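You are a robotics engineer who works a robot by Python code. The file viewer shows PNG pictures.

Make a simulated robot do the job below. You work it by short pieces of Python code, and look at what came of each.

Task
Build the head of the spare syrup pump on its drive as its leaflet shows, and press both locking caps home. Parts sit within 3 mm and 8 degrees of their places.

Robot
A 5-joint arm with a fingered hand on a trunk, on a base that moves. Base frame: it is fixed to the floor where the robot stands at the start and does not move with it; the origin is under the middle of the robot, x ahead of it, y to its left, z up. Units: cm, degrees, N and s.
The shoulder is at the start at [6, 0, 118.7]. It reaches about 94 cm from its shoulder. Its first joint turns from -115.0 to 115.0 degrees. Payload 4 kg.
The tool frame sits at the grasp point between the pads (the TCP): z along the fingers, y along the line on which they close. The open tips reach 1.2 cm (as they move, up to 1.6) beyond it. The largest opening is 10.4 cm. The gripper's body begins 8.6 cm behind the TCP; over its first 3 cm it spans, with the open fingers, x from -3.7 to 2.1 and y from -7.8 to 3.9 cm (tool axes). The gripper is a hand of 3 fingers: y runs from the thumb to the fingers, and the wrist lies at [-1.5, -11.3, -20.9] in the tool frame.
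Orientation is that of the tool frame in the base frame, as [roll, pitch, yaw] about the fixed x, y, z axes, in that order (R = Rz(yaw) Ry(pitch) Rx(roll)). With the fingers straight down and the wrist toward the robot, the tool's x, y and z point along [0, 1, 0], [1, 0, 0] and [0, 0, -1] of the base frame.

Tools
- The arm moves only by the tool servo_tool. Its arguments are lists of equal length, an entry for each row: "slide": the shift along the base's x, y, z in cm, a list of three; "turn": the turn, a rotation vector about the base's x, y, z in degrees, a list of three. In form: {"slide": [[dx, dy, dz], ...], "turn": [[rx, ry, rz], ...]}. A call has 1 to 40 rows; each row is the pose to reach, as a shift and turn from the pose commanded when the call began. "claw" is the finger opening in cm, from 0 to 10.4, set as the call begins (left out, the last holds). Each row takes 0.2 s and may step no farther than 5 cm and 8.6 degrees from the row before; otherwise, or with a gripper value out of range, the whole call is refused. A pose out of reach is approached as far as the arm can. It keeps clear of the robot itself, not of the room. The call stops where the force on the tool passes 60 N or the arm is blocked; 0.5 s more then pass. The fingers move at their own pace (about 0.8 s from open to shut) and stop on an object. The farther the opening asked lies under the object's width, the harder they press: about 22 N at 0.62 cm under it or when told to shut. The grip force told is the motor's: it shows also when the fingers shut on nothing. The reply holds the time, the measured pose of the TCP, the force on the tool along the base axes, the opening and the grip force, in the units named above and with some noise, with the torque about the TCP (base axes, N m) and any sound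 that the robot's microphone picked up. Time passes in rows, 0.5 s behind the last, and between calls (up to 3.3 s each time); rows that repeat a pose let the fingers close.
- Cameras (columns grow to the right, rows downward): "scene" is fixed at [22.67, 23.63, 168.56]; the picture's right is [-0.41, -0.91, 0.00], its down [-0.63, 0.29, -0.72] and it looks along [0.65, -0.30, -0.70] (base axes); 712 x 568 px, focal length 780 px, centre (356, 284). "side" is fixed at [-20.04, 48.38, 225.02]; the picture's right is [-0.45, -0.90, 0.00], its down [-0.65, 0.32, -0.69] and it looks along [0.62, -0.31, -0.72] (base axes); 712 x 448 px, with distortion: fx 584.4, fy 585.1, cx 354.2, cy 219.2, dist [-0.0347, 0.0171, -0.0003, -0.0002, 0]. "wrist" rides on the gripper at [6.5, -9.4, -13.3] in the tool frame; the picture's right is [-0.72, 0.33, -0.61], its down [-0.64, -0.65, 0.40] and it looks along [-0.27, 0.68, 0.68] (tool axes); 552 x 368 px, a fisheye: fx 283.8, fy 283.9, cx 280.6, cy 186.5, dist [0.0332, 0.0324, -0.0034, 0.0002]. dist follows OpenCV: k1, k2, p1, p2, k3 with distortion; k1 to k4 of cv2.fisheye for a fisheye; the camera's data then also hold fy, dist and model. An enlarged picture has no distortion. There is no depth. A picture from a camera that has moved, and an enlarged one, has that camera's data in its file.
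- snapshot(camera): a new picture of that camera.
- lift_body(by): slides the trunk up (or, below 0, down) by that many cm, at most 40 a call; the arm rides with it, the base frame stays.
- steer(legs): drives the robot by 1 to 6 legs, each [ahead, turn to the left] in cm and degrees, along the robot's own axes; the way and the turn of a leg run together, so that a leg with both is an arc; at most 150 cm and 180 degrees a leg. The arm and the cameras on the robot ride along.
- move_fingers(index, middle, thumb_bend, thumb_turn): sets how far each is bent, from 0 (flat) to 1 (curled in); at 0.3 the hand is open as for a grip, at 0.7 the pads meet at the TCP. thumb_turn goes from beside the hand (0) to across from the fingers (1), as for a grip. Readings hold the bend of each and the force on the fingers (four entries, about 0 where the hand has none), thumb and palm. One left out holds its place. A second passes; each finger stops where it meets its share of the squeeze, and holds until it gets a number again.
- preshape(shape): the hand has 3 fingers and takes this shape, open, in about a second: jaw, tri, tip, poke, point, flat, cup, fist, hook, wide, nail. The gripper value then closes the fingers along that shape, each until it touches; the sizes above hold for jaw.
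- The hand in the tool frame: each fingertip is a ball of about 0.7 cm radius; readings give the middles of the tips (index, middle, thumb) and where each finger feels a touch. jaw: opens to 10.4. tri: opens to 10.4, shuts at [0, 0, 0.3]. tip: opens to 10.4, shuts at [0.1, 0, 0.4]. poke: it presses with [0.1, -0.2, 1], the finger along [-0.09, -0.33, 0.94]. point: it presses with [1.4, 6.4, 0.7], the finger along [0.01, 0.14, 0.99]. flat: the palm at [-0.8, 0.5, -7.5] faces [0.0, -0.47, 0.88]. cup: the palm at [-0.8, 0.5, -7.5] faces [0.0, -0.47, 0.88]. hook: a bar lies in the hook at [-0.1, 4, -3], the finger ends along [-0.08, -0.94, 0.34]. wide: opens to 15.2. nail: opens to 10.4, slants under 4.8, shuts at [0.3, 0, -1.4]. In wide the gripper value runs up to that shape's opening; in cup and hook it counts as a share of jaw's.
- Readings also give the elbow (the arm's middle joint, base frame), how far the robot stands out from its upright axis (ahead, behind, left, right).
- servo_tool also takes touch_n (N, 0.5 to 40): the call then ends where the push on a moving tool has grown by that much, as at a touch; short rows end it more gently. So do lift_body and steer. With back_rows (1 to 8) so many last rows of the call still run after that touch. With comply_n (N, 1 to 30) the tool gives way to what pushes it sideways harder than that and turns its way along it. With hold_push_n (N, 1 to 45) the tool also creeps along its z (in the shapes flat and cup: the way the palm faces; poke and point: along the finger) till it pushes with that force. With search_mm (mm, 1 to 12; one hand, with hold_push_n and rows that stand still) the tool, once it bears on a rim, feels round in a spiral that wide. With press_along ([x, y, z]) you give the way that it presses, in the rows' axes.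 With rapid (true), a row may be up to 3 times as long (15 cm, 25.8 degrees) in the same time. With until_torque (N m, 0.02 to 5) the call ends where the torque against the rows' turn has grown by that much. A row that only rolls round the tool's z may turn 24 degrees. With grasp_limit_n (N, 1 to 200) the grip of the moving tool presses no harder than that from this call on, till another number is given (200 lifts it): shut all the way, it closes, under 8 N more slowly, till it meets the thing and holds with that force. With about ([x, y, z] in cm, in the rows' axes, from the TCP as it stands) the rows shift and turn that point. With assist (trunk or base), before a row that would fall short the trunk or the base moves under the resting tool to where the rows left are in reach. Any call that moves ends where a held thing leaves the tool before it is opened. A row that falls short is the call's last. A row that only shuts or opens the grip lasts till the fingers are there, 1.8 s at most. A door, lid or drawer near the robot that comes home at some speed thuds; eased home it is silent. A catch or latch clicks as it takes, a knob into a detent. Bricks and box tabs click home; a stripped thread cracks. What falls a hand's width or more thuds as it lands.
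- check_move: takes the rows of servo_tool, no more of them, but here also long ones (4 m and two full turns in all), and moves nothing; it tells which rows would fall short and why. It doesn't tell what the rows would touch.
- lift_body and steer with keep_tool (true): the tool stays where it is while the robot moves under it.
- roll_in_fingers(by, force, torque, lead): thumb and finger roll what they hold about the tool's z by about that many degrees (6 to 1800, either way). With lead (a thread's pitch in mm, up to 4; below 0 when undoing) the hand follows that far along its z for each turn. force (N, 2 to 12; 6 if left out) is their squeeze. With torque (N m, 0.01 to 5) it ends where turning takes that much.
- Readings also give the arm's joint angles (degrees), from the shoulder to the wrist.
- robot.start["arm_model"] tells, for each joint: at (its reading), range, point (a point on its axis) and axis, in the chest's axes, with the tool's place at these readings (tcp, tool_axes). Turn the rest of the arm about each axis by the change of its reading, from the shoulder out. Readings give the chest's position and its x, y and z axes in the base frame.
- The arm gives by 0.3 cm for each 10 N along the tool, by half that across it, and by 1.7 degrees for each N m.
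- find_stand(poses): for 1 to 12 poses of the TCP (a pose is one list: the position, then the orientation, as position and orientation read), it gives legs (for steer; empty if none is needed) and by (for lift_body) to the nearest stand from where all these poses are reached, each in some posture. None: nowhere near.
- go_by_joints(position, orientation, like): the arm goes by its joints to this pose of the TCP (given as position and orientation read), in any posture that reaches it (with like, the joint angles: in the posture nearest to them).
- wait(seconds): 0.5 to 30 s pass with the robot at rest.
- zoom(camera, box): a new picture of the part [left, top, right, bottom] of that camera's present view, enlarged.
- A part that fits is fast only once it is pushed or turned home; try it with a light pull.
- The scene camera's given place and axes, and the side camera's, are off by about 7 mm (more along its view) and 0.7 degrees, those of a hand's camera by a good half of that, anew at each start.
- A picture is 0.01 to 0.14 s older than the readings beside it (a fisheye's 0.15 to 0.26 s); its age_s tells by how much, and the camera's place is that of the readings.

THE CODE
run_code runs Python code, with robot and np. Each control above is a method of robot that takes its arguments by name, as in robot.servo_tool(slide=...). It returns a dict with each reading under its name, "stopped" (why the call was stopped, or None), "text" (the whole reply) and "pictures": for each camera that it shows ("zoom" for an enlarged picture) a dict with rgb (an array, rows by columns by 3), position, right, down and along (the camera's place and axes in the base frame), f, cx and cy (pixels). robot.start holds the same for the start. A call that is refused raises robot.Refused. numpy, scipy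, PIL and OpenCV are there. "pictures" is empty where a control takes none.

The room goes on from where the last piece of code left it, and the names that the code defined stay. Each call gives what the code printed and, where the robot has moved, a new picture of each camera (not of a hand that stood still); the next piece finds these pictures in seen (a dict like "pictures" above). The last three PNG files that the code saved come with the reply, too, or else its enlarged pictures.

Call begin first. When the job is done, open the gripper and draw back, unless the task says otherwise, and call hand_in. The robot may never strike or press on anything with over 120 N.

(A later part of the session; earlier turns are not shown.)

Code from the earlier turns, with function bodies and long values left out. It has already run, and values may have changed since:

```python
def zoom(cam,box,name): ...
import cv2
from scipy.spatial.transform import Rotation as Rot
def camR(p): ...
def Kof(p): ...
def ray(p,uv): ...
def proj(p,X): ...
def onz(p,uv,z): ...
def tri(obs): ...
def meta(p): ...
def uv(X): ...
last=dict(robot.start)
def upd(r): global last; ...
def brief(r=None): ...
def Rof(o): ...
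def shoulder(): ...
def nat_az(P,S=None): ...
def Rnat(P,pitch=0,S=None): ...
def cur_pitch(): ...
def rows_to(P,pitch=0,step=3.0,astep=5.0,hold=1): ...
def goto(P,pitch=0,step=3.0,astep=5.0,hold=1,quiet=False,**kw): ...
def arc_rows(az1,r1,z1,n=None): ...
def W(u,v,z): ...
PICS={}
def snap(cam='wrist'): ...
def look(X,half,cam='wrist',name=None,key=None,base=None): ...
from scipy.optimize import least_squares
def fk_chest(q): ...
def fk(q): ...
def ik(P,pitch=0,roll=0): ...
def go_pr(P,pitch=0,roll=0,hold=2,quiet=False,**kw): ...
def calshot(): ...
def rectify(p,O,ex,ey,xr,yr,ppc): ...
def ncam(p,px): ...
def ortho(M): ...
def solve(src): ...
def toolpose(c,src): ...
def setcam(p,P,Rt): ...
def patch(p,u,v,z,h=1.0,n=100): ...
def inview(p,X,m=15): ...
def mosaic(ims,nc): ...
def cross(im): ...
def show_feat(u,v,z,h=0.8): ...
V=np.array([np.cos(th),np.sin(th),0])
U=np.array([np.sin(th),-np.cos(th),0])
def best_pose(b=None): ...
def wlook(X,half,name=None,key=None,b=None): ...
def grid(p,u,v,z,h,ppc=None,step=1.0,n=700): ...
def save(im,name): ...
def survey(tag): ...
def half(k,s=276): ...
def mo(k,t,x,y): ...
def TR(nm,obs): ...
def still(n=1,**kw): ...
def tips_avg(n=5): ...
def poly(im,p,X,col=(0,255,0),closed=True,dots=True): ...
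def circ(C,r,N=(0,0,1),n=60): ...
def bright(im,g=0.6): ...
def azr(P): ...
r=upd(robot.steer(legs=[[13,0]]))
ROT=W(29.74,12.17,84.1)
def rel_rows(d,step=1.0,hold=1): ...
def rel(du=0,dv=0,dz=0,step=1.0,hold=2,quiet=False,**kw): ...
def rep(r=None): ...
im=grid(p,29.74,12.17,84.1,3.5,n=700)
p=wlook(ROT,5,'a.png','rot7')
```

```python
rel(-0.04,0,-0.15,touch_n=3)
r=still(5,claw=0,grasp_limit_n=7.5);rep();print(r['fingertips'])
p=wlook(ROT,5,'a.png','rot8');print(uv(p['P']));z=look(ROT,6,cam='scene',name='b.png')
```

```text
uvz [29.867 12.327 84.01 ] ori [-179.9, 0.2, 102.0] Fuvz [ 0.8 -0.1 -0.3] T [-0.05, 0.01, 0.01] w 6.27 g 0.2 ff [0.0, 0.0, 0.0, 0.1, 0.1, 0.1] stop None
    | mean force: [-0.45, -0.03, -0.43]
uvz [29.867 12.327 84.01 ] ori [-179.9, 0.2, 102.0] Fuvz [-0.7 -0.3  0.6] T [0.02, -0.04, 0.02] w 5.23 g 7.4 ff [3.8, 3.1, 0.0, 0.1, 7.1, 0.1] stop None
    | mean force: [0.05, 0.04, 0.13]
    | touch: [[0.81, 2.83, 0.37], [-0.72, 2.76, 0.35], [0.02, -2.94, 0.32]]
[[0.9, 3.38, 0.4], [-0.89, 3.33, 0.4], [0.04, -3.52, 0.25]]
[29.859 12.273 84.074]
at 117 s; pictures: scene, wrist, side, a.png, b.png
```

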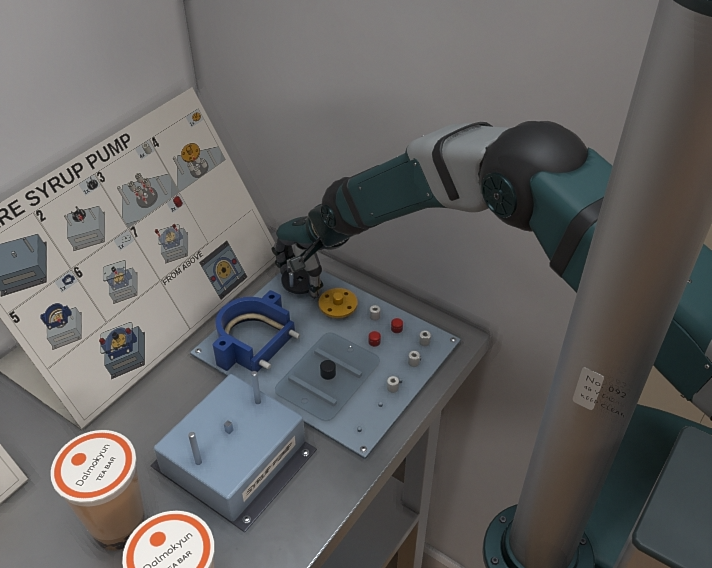

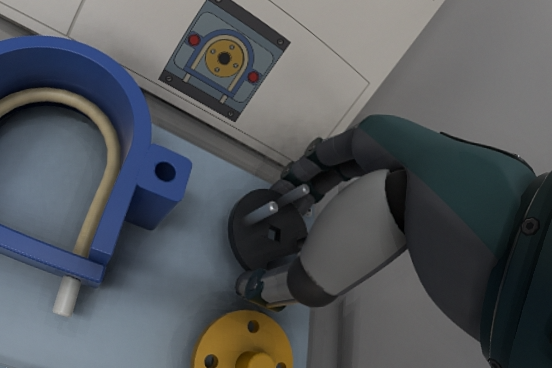

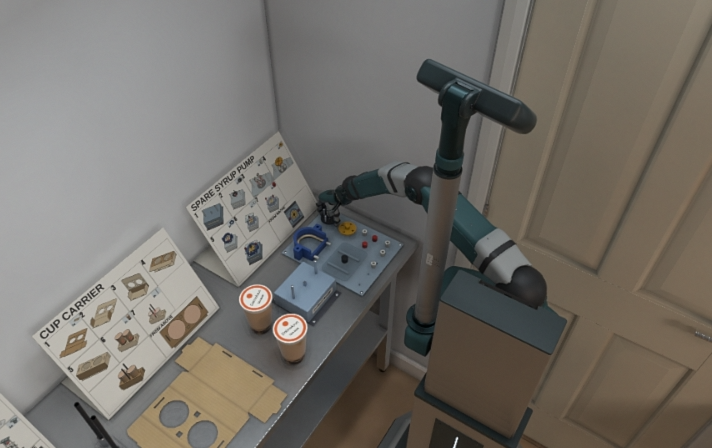

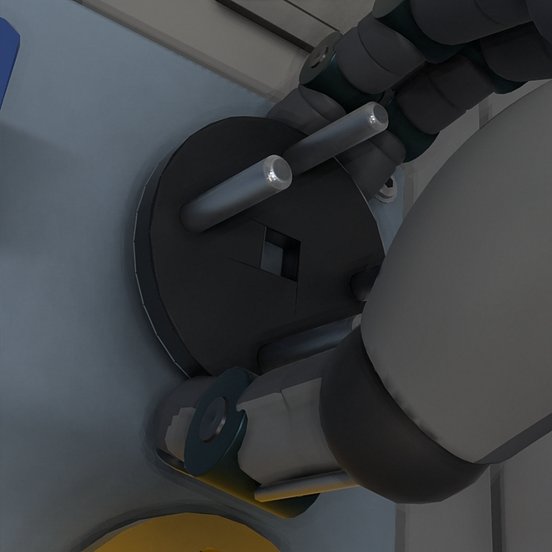

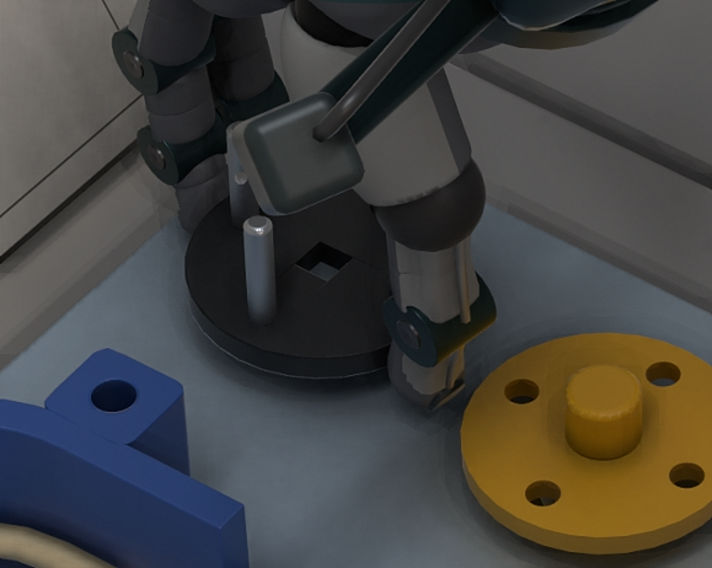

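```python
r=still(3,claw=0,grasp_limit_n=12);rep()
rel(0,0,2,step=0.5);rel(-2,-3,12,step=2,hold=3)
p=wlook(np.array(last['position'])+[0,0,0.5],4.5,'a.png','rot9')
def tgrid(p,z,h,x0=0,y0=0,n=700,step=1.0):
    # plan view in tool frame: picture right = -x(tool) , up = +y(tool); z is tool z
    ppc=n/2/h;Rt=p['Rt']
    im=bright(rectify(p,p['P']+Rt[:,2]*z,-Rt[:,0],Rt[:,1],(-x0-h,-x0+h-1e-6),(y0-h+1e-6,y0+h),ppc)[0])
    for g in np.arange(np.ceil((-x0-h)/step)*step,-x0+h,step):
        x=int(round((g+x0+h)*ppc))
        if x<im.shape[1]: im[::4,x]=(0,255,0);cv2.putText(im,'%g'%(-g+0),(x+2,12),0,0.4,(255,255,0),1)
    for g in np.arange(np.ceil((y0-h)/step)*step,y0+h,step):
        y=int(round((y0+h-g)*ppc))
        if y<im.shape[0]: im[y,::4]=(0,255,0);cv2.putText(im,'%g'%g,(2,y-2),0,0.4,(255,255,0),1)
    return im
save(tgrid(p,0.0,3.5),'b.png');save(tgrid(p,-2.75,3.5),'c.png')
```

```text
uvz [29.867 12.327 83.99 ] ori [-179.9, 0.2, 102.0] Fuvz [0.2 0.1 0.2] T [0.0, 0.0, 0.0] w 5.18 g 12.4 ff [6.3, 5.1, 0.0, 0.1, 11.5, 0.0] stop None
    | mean force: [-0.22, -0.09, 0.02]
    | touch: [[0.82, 2.77, 0.42], [-0.76, 2.68, 0.37], [-0.02, -3.02, 0.27]]
uvz [29.781 12.239 85.97 ] ori [-179.9, 0.2, 102.0] Fuvz [-0.  -0.4 -1.4] T [0.01, 0.02, -0.01] w 5.18 g 12.3 ff [6.4, 5.0, 0.1, 0.1, 11.6, 0.1] stop None
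    | mean force: [-0.25, -0.04, -0.71]
    | touch: [[0.81, 2.76, 0.39], [-0.72, 2.77, 0.28], [0.03, -2.96, 0.25]]
uvz [27.934  9.113 98.02 ] ori [-179.9, 0.1, 102.5] Fuvz [ 0.4 -0.  -0.2] T [0.01, 0.02, 0.01] w 5.15 g 11.7 ff [6.9, 5.3, 0.0, 0.0, 12.0, 0.0] stop None
    | mean force: [-0.36, -0.41, -0.32]
    | touch: [[0.7, 2.81, 0.45], [-0.76, 2.71, 0.29], [0.07, -3.0, 0.26]]
at 121 s; pictures: scene, wrist, side, a.png, b.png, c.png
```

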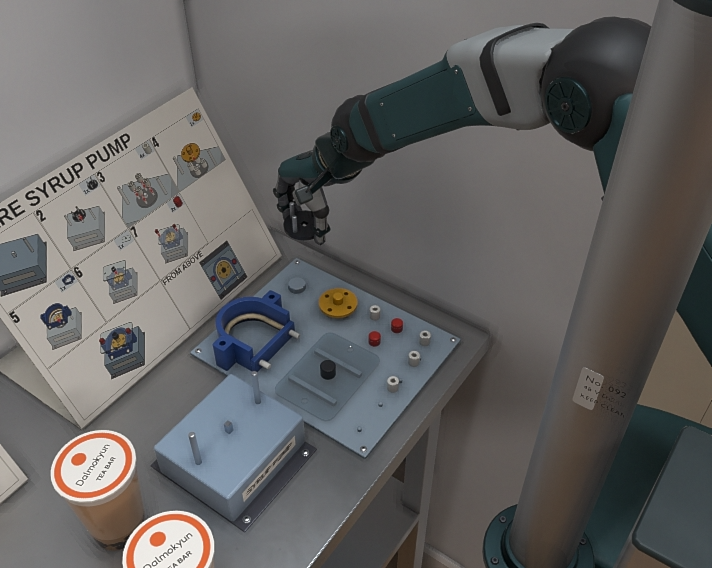

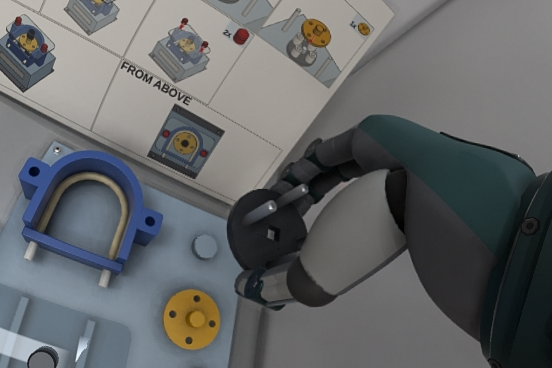

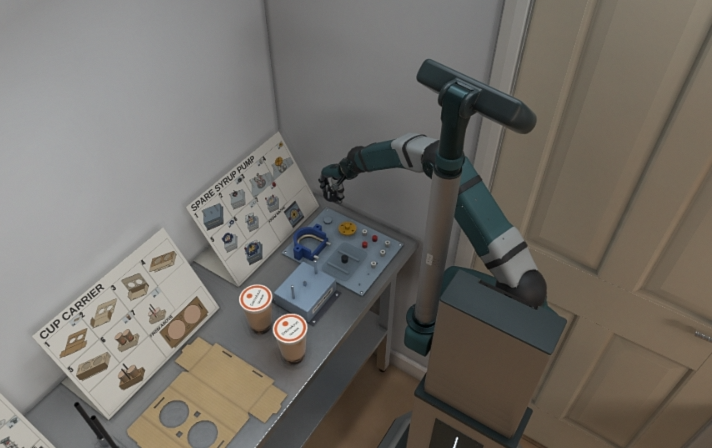

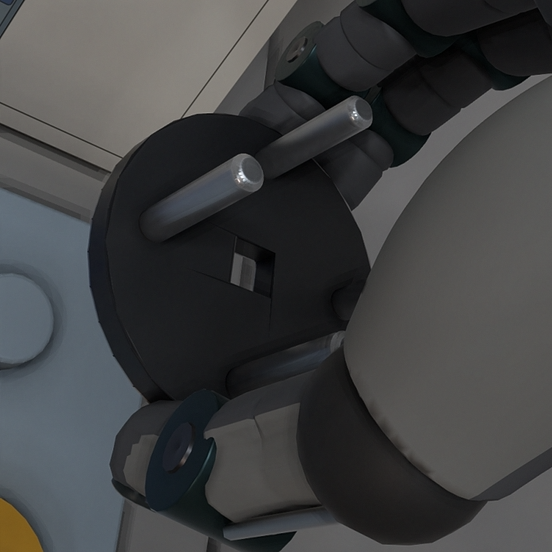

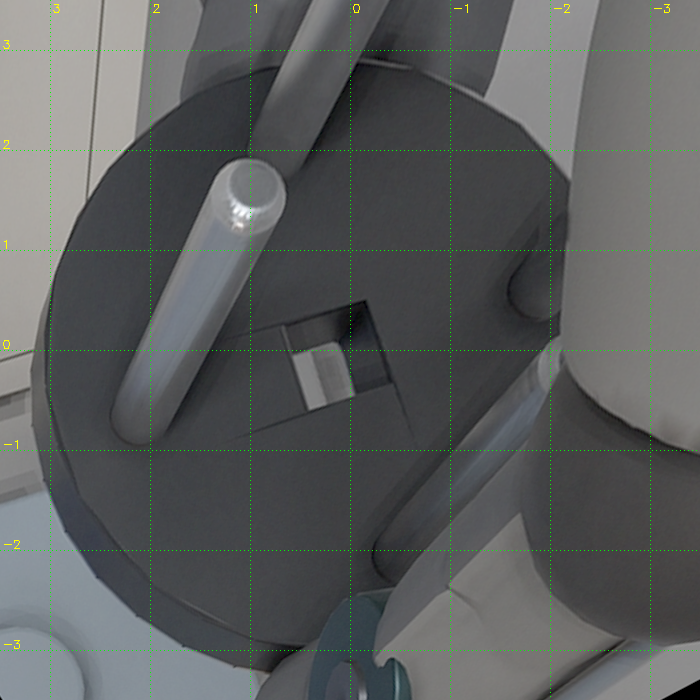

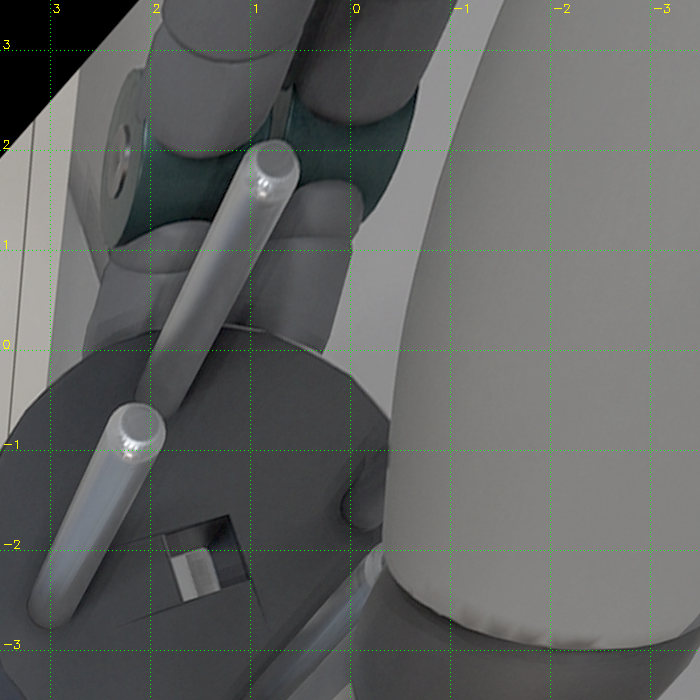

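```python
def need_shift(P,az):
    from scipy.optimize import brentq
    S=shoulder();H=np.array(last['chest axes'][0]);H[2]=0
    return brentq(lambda d:30.1-nat_az(P,S+d*H)-az,-60,40)
def drive(d):
    r=upd(robot.steer(legs=[[float(d),0]]));rep(r)
    r=upd(robot.wait(seconds=1.5));still(2)
    print('base',last['robot x, y, heading'],'shoulder',uv(shoulder()))
rel(0,0,3.5,step=2)
SH=W(0,0,89.8)
d=need_shift(SH,17.3);print(d);drive(d);print(azr(SH))
```

```text
uvz [ 27.728   9.175 101.67 ] ori [-179.9, 0.1, 102.5] Fuvz [-0.5  0.5 -0.4] T [-0.02, -0.03, 0.0] w 5.15 g 11.9 ff [6.8, 5.4, 0.0, 0.0, 11.8, 0.0] stop None
    | mean force: [-0.28, -0.09, -0.29]
    | touch: [[0.71, 2.76, 0.48], [-0.71, 2.69, 0.35], [0.07, -3.02, 0.31]]
-24.59833107326604
uvz [  3.179   8.899 101.55 ] ori [-179.8, 0.0, 102.4] Fuvz [-0.3 -0.4 -0.7] T [0.04, 0.02, 0.02] w 5.15 g 11.5 ff [6.6, 5.7, 0.0, 0.0, 11.9, 0.0] stop None
    | touch: [[0.72, 2.81, 0.36], [-0.75, 2.81, 0.3], [-0.04, -2.98, 0.3]]
base [18.96, 4.97, -59.2] shoulder [-16.541 -57.561 118.67 ]
17.46783062250762
at 126 s; pictures: scene, wrist, side
```

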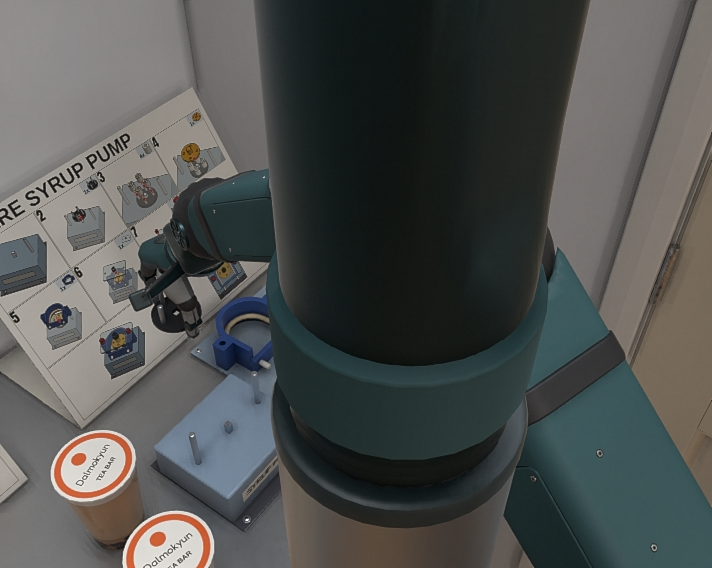

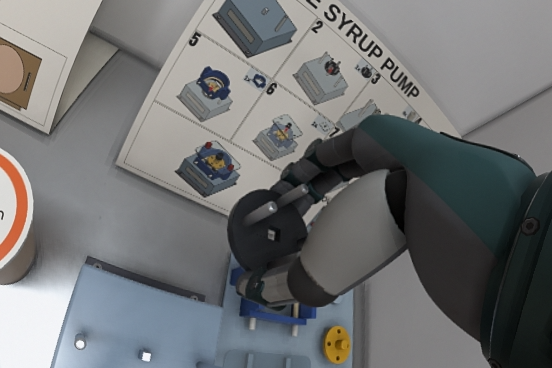

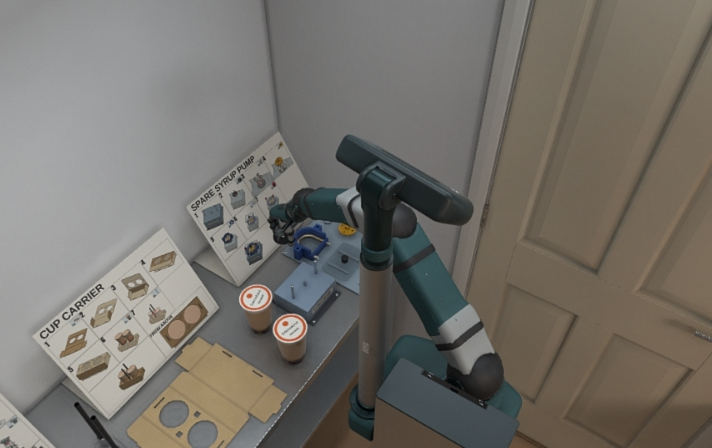

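```python
go_pr(W(0,0,100),0,0);go_pr(W(0.15,0,96.5),0,0,hold=3)
b=snap();p=wlook(W(0,0,90),7,'a.png','d2',b);print(uv(p['P']))
p=wlook(SH,2.5,None,'d3',b);save(grid(p,0,0,89.8,1.5,n=450,step=0.5),'b.png')
p=wlook(np.array(last['position'])+[0,0,0.5],4.5,None,'rot10',b);save(grid(p,0,0,p['P'][2],3,n=600),'c.png')
```

```text
t 127.3 pos [80.34, 14.57, 100.01] ori [-179.9, 0.0, 102.5] F [0.1, -0.4, 0.2] T [0.02, 0.02, 0.0] w 5.07 g 11.6 stop None
t 128.3 pos [80.55, 14.4, 96.41] ori [-179.8, 0.0, 102.5] F [-0.5, 0.6, -0.1] T [0.0, 0.01, -0.01] w 5.07 g 11.6 stop None
[ 0.181  0.073 96.446]
at 128 s; pictures: scene, wrist, side, a.png, b.png, c.png
```

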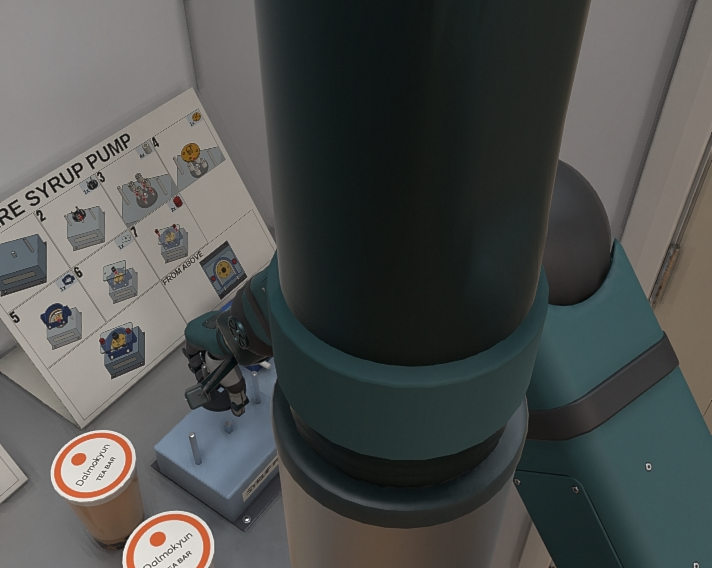

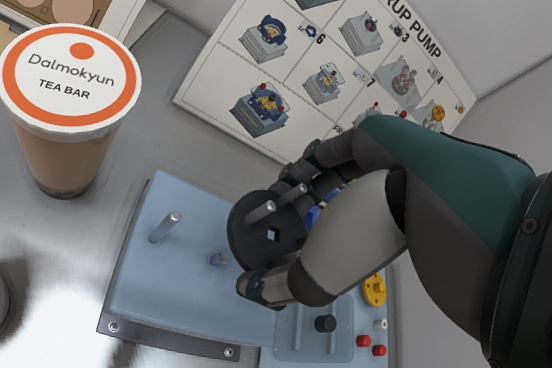

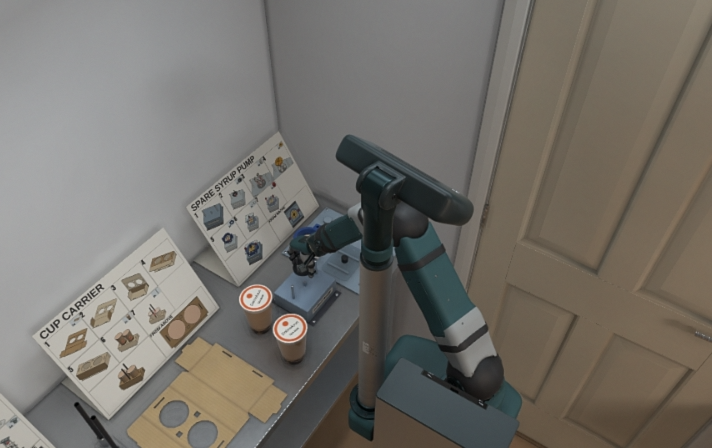

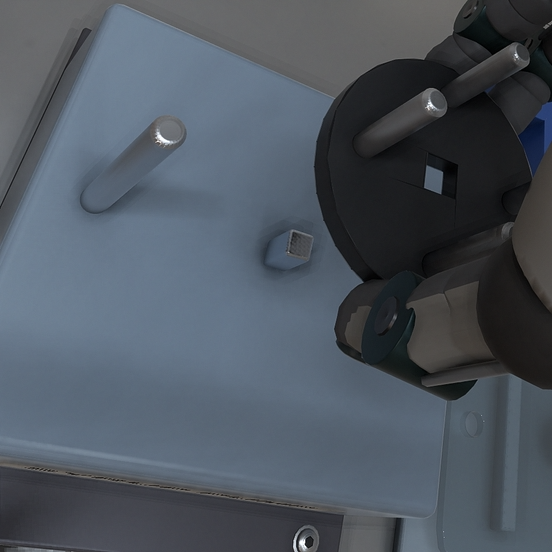

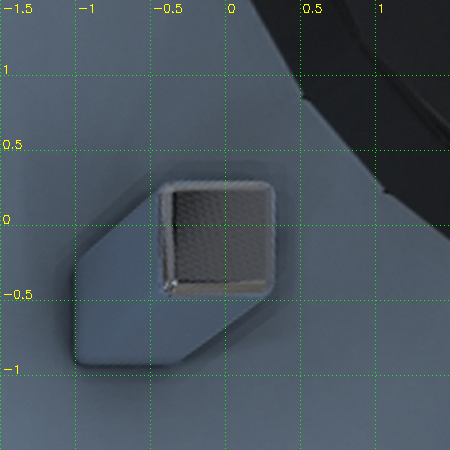

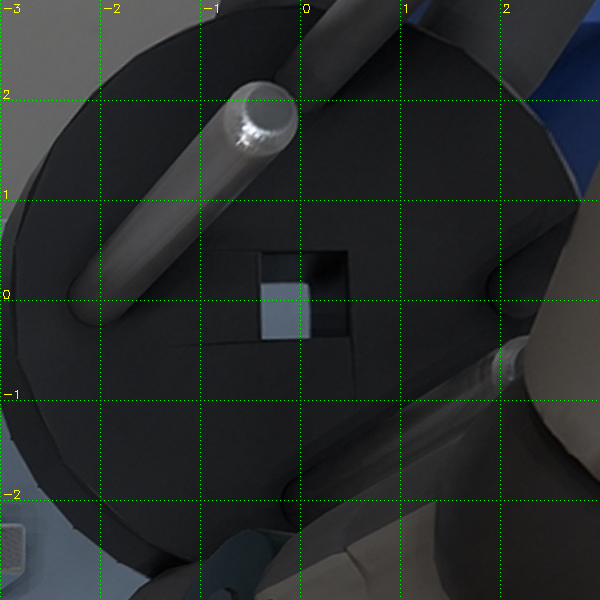

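```python
rel(-0.10,-0.15,-5.0,step=1,touch_n=3);rel(0,0,-0.85,step=0.2,touch_n=2)
b=snap();p=wlook(np.array(last['position']),2,'a.png','rot11',b);print(uv(p['P']))
save(bright(np.hstack([grid(p,0,0,p['P'][2],1,n=400,step=0.5),grid(p,0,0,89.8,1,n=400,step=0.5)])),'b.png')
p=wlook(W(-5.4,0,94),2,None,None,b);save(grid(p,-5.4,0,94,1,n=400,step=0.5),'c.png')
```

```text
uvz [ 0.045  0.024 91.28 ] ori [-179.8, 0.0, 102.5] Fuvz [ 0.3  0.4 -1.3] T [0.01, -0.04, -0.01] w 5.06 g 11.6 ff [6.2, 6.1, 0.0, 0.0, 11.8, 0.1] stop None
    | mean force: [-0.09, -0.26, -0.79]
    | touch: [[0.7, 2.82, 0.61], [-0.65, 2.72, 0.42], [0.06, -2.98, 0.37]]
uvz [-0.108 -0.061 90.95 ] ori [-179.9, 0.0, 102.5] Fuvz [-0.4 -0.5  0.3] T [0.0, 0.0, -0.02] w 2.59 g 11.9 ff [0.5, 0.1, 0.0, 0.0, 0.4, 0.0] stop stopped in row 4: the force on the tool changed by as much as was asked; the commanded pose now lies on the row's line, as far along as the tool got
    | touch: [[0.36, 1.55, 0.95], -, [0.39, -0.64, 0.63]]
    | stopped in row 4: the force on the tool changed by as much as was asked; the commanded pose now lies on the row's line, as far along as the tool got
[-0.044 -0.108 91.02 ]
at 132 s; pictures: scene, wrist, side, a.png, b.png, c.png
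```

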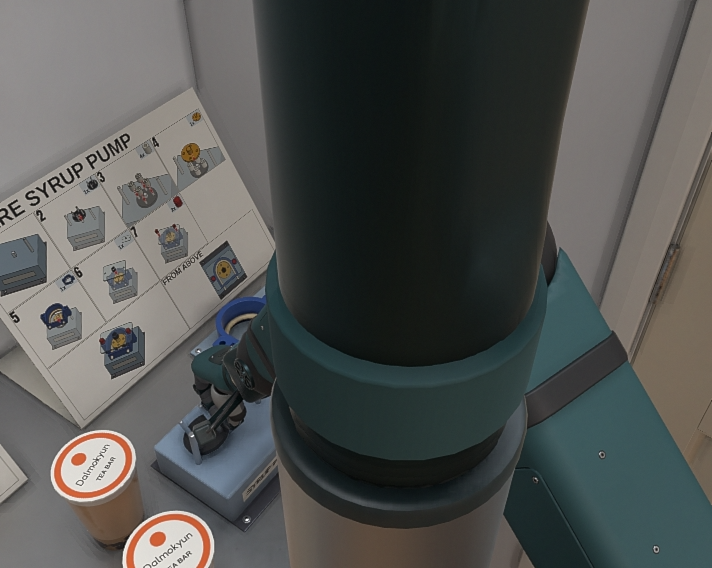

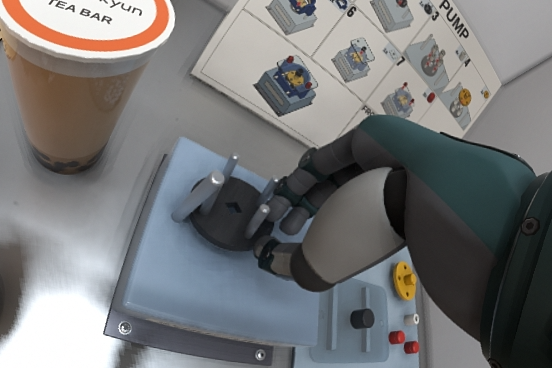

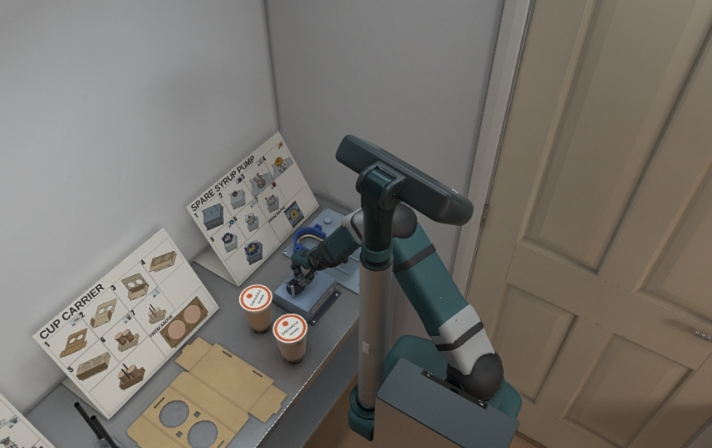

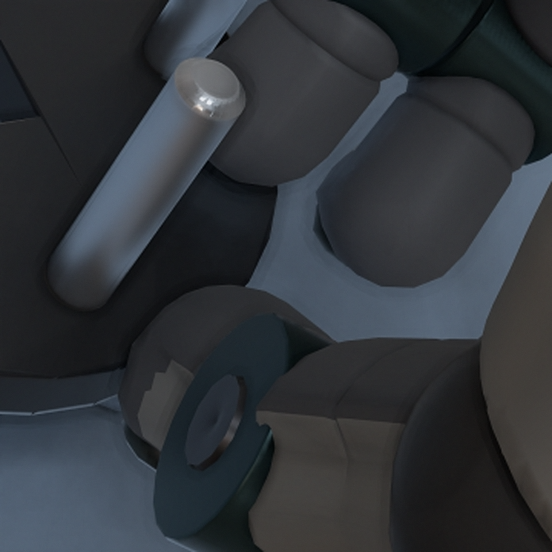

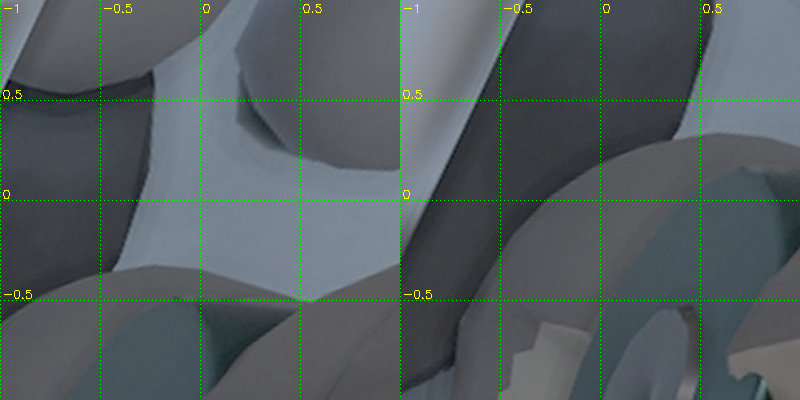

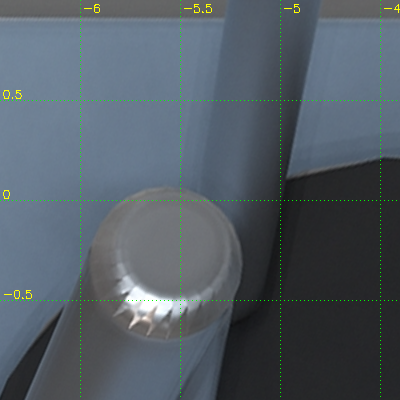

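```python
r=upd(robot.wait(seconds=1));rep();print(r['fingertips'],r['bend'])
p=wlook(W(-2,0,90),5.5,'a.png','rot12');look(W(-2,0,90),6,cam='scene',name='b.png');look(W(-2,0,90),8,cam='side',name='c.png')
```

```text
uvz [-0.101  0.051 90.99 ] ori [-179.9, 0.0, 102.6] Fuvz [-0.4 -0.   1.3] T [0.02, -0.03, 0.05] w 1.25 g 5.9 ff [1.4, 0.0, 0.0, 0.0, 0.5, 0.1] stop None
    | mean force: [-0.01, 0.01, 0.86]
    | touch: [[0.35, 1.14, 1.13], -, [0.5, -0.62, 0.64]]
[[0.76, 1.14, 0.31], [-0.81, 1.12, 0.28], [0.09, -0.88, 0.13]] [0.68, 0.68, 0.66, 1.0]
at 133 s; pictures: scene, wrist, side, a.png, b.png, c.png
```

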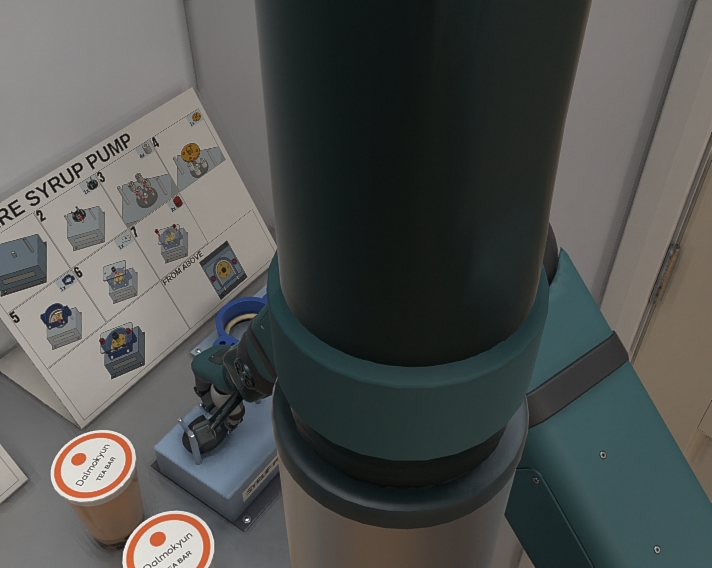

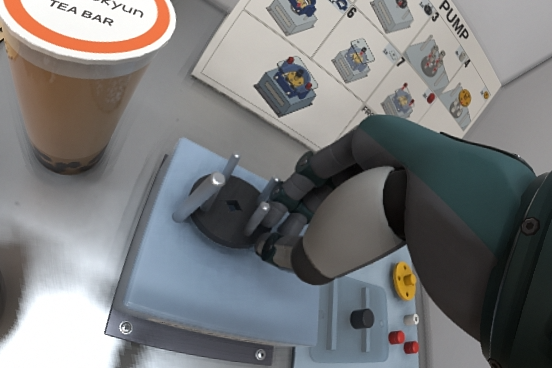

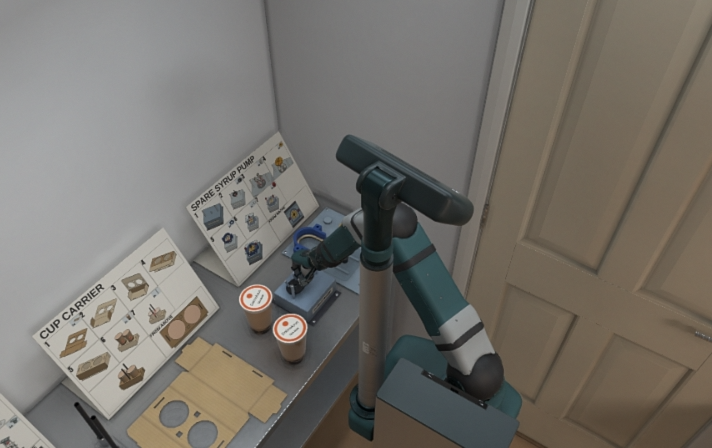

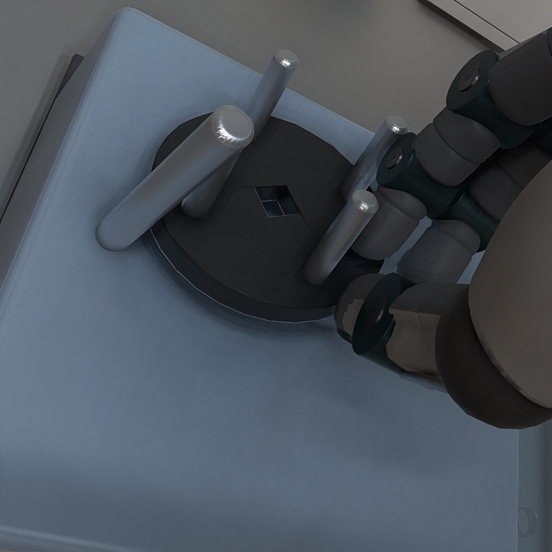

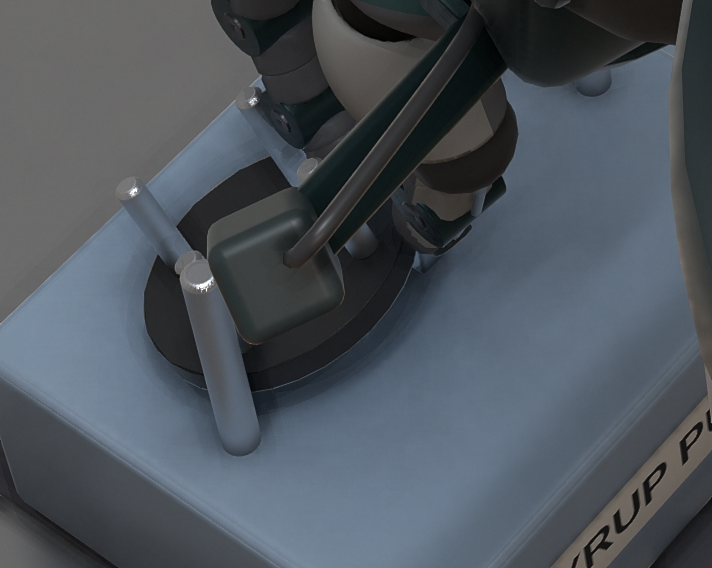

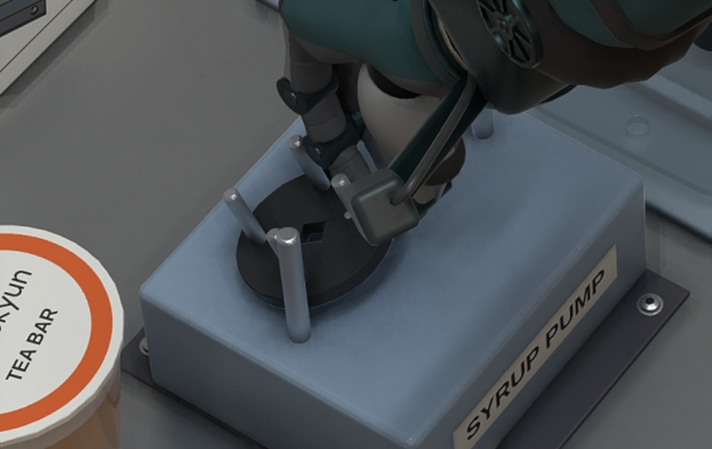

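```python
rel(0,0,1.0,step=0.25);rel(0.5,0,7,step=1.0,hold=3)
p=wlook(W(-2,1,90),5.5,'a.png','rot13');look(W(-2,1,90),6,cam='scene',name='b.png',key='srot13')
```

```text
uvz [-0.06   0.062 91.39 ] ori [-179.8, 0.0, 102.6] Fuvz [-0.2 -0.1 -0.4] T [0.03, -0.03, -0.02] w 0.64 g 8.9 ff [0.0, 0.0, 0.1, 0.1, 0.1, 0.0] stop stopped in row 3: the held thing left the tool; the commanded pose is now the measured one
    | stopped in row 3: the held thing left the tool; the commanded pose is now the measured one
uvz [ 0.304 -0.068 98.35 ] ori [-179.9, 0.0, 102.1] Fuvz [ 0.5  0.5 -0.3] T [-0.02, 0.03, 0.0] w 0.0 g 12.2 ff [0.0, 0.1, 0.1, 0.0, 0.0, 0.0] stop None
    | mean force: [0.09, 0.31, 0.23]
at 137 s; pictures: scene, wrist, side, a.png, b.png
```

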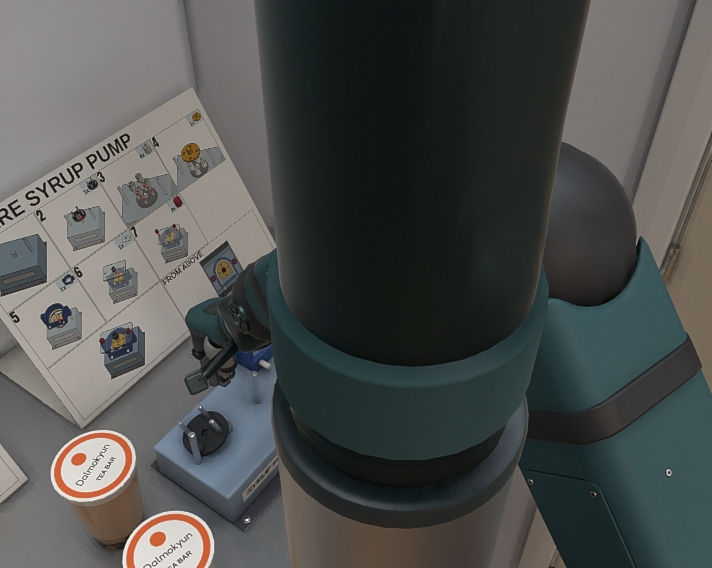

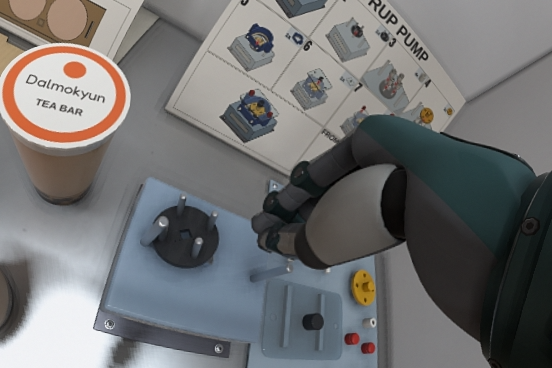

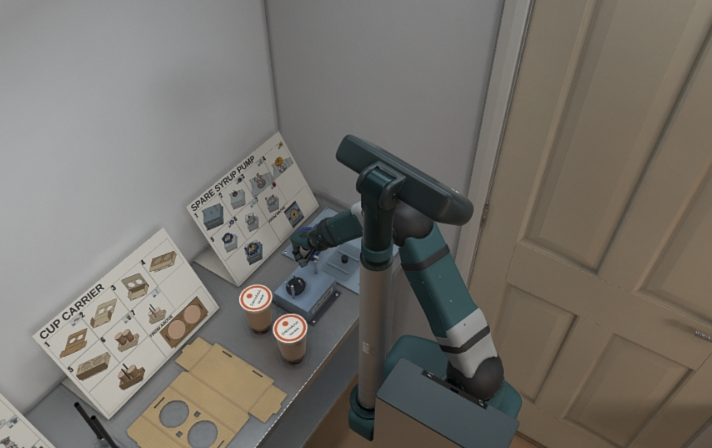

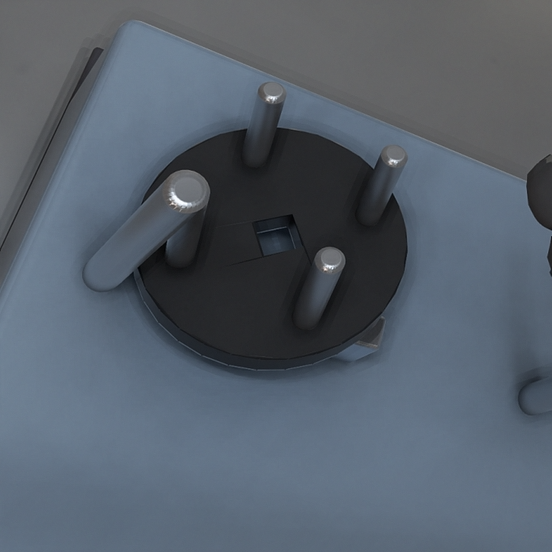

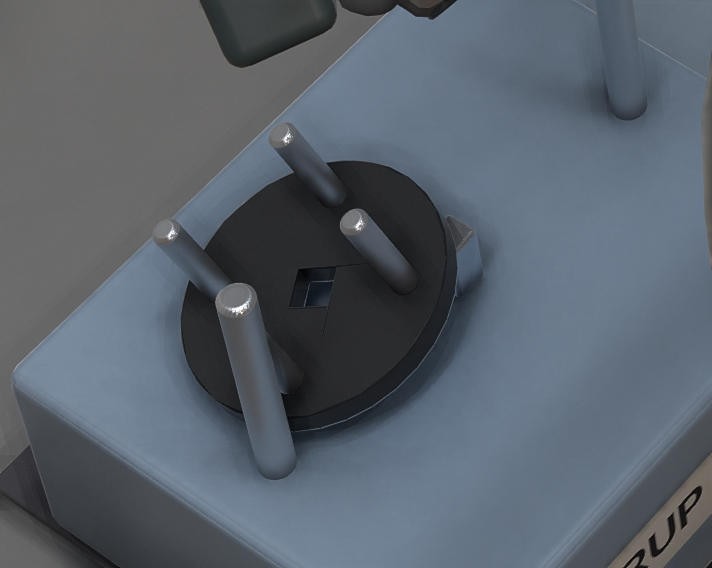

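```python
save(np.hstack([tgrid(PICS[k],0,3.3,n=460) for k in('rot8','rot9','rot10')]),'a.png')
go_pr(W(7,7,100),0,0,hold=3)
p=wlook(W(-2,1,90),5.5,'b.png','rot14')
```

```text
t 139.1 pos [89.97, 12.2, 99.89] ori [180.0, 0.3, 99.2] F [-0.2, 0.7, 0.1] T [-0.03, -0.02, 0.0] w 0.0 g 11.9 stop None
at 139 s; pictures: scene, wrist, side, a.png, b.png
```

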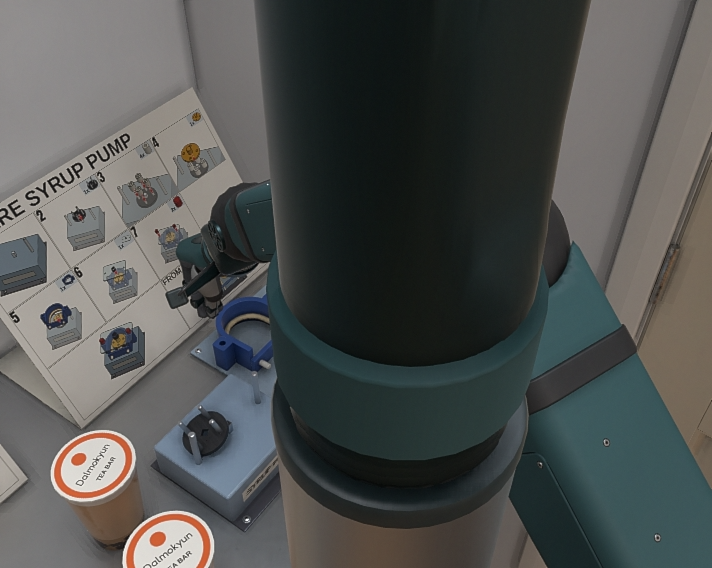

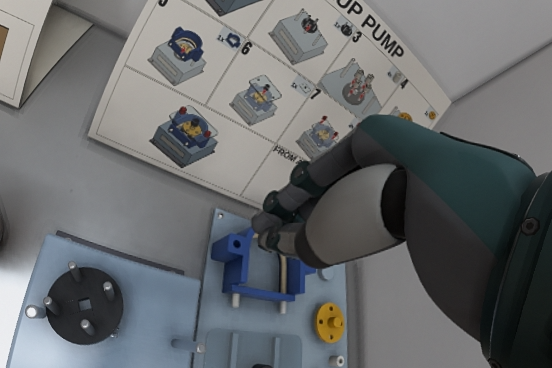

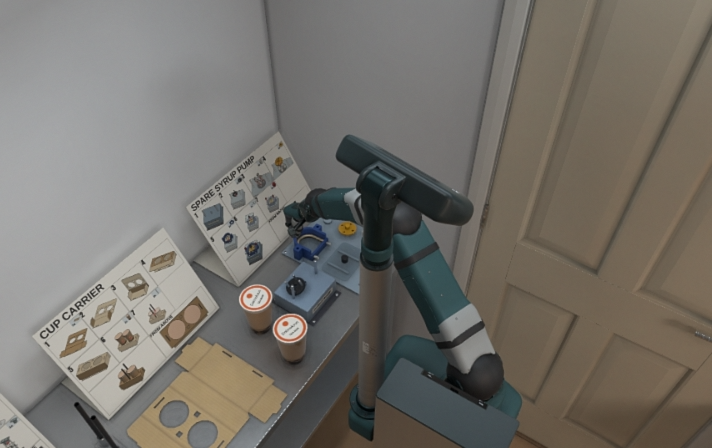

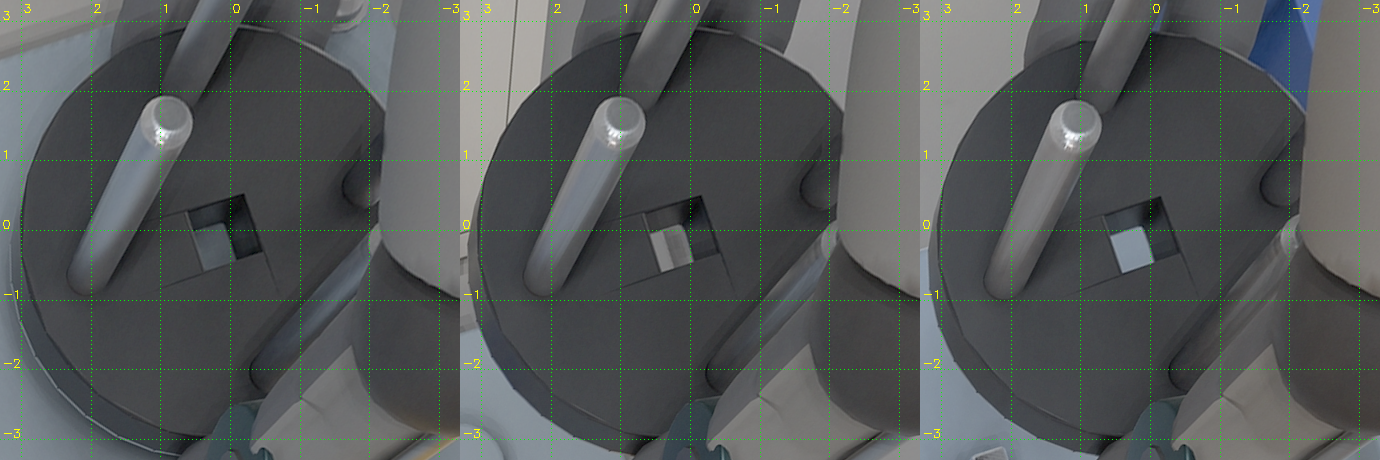

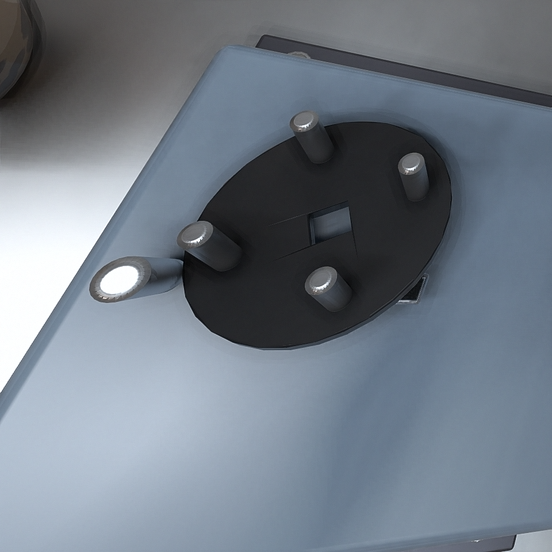

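```python
FR=np.array([U,V,[0,0,1]]).T
def pose_uv(x): # x: u,v,z, rotvec(deg) in table frame
    return W(*x[:3]),FR@Rot.from_rotvec(x[3:6],degrees=True).as_matrix()
def fitpts(obs,x0,extra=None):
    def res(x):
        o,M=pose_uv(x);out=[]
        for p,m,px in obs:
            m=m(x) if callable(m) else np.array(m,float)
            X=o+M@m;out.append((proj(p,X)-px)*np.linalg.norm(X-p['position'])/p['f'])
        return np.concatenate(out)
    s=least_squares(res,x0);print('rms',np.sqrt(np.mean(s.fun**2)));return s.x
a,b_=PICS['rot13'],PICS['rot14'];H=2.75;h=0.45
obs=[(a,(0,2.1,H),(272,91)),(a,(2.1,0,H),(394,154)),(a,(0,-2.1,H),(329,257)),
(a,(-h,h,0),(253,222)),(a,(h,h,0),(292,214)),(a,(h,-h,0),(303,248)),(a,(-h,-h,0),(263,257)),
(b_,(0,2.1,H),(304,120)),(b_,(2.1,0,H),(411,161)),(b_,(0,-2.1,H),(320,279)),(b_,(-2.1,0,H),(194,234)),
(b_,(-h,h,0),(308,214)),(b_,(h,h,0),(348,201)),(b_,(h,-h,0),(352,232)),(b_,(-h,-h,0),(311,247))]
x=fitpts(obs,[-2.4,1.3,89.8,0,-12,25]);print(x)
o,M=pose_uv(x);Mt=FR.T@M;print(Mt,'tilt',np.degrees(np.arccos(Mt[2,2])),'dir',np.degrees(np.arctan2(Mt[1,2],Mt[0,2])))
bot=circ(o-0.57*M[:,2],2.92,M[:,2],72);print('lowest',uv(bot[bot[:,2].argmin()]),'highest',uv(bot[bot[:,2].argmax()]))
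for q in [(-0.38,0.38),(0,0),(0.38,0.38),(-0.38,-0.38)]:
    X=W(q[0],q[1],0);ob=o-0.57*M[:,2];z=ob[2]-((X-ob)[:2]@M[:2,2])/M[2,2];X[2]=z;print(q,z,np.linalg.norm(X-ob))
ims=[]
for p in(a,b_):
    im=bright(p['rgb']);poly(im,p,circ(o,2.92,M[:,2],120));poly(im,p,bot,(255,0,0));ims.append(im)
save(np.hstack(ims),'a.png')
TR('post base',[(PICS['rot13'],(102,273)),(PICS['d1'],(134,175))]) if False else None
for z in (88.2,88.4,88.6): print(z,uv(onz(PICS['rot13'],(102,273),z)),uv(onz(PICS['d2'],(95,199),z)))
```

```text
rms 0.0325009429073196
[ -2.388   1.556  88.995 -13.043 -11.559  28.307]
[[ 0.862 -0.444 -0.245]
 [ 0.489  0.856  0.167]
 [ 0.136 -0.264  0.955]] tilt 17.24934859089725 dir 145.8110454204047
lowest [-4.518  3.081 87.585] highest [ 0.022 -0.159 89.316]
(-0.38, 0.38) 89.11861266897863 2.2589138911793984
(0, 0) 89.28251186971775 2.8068062572144443
(0.38, 0.38) 89.31381006168797 2.9695419548595385
(-0.38, -0.38) 89.25121367774753 2.741842895398373
88.2 [-5.492 -0.099 88.2  ] [-5.431 -0.046 88.2  ]
88.4 [-5.518 -0.162 88.4  ] [-5.462 -0.113 88.4  ]
88.6 [-5.545 -0.225 88.6  ] [-5.494 -0.18  88.6  ]
at 139 s; pictures: a.png
```

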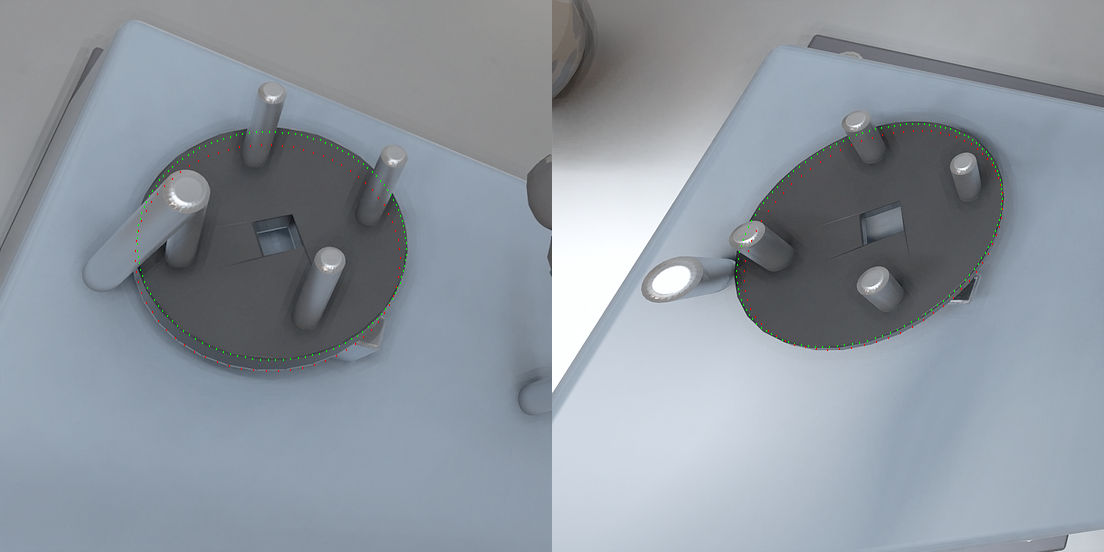

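```python
P1=[TR(n,[(a,p1),(b_,p2)]) for n,p1,p2 in [('B',(272,91),(304,120)),('R',(394,154),(411,161)),('F',(329,257),(320,279)),('h1',(253,222),(308,214)),('h2',(292,214),(348,201)),('h3',(303,248),(352,232)),('h4',(263,257),(311,247)),('post',(187,189),(120,281)),('shaftFR',(377,348),(416,303)),('shaftBR',(385,319),(428,275))]]
print(np.linalg.norm(P1[0]-P1[2]),np.linalg.norm(P1[0]-P1[1]))
print(uv(a['position']),uv(b_['position']))
# all views of rotor on tray
for n,o_ in [('L',[(PICS['rot1'],(210,247)),(PICS['rot5'],(254,177)),(PICS['rot6'],(263,167)),(PICS['rot7'],(268,170)),mo('rot','4',79,684)]),('B',[(PICS['rot1'],(343,154)),(PICS['rot5'],(393,98)),(PICS['rot6'],(393,96)),(PICS['rot7'],(372,116)),mo('rot','4',124,662)]),('hole',[(PICS['rot1'],(270,319)),(PICS['rot5'],(296,249)),(PICS['rot6'],(293,250)),(PICS['rot7'],(275,257)),mo('rot','4',102,730)])]: TR(n,o_)
```

```text
B [-3.996  3.838 91.004] [0.026 0.026]
R [-1.234  3.094 91.798] [0.012 0.012]
F [-2.145  0.222 92.125] [0.035 0.035]
h1 [-2.986  1.737 88.85 ] [0.021 0.021]
h2 [-2.211  2.169 88.965] [0.033 0.033]
h3 [-1.807  1.38  89.2  ] [0.04 0.04]
h4 [-2.587  0.937 89.087] [0.036 0.036]
post [-5.373  0.046 93.449] [0.049 0.049]
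shaftFR [ 0.473 -0.297 89.185] [0.014 0.014]
shaftBR [ 0.53   0.418 89.13 ] [0.017 0.017]
4.214309029883205 2.9684542842388097
[ -8.623  -7.386 111.46 ] [ -2.663   0.412 112.895]
L [27.719 12.326 86.513] [0.056 0.013 0.037 0.031 0.029]
B [29.755 14.315 86.708] [0.075 0.021 0.035 0.02  0.089]
hole [29.784 12.275 83.938] [0.061 0.01  0.043 0.011 0.028]
at 139 s; pictures: none, as the robot has not moved
```

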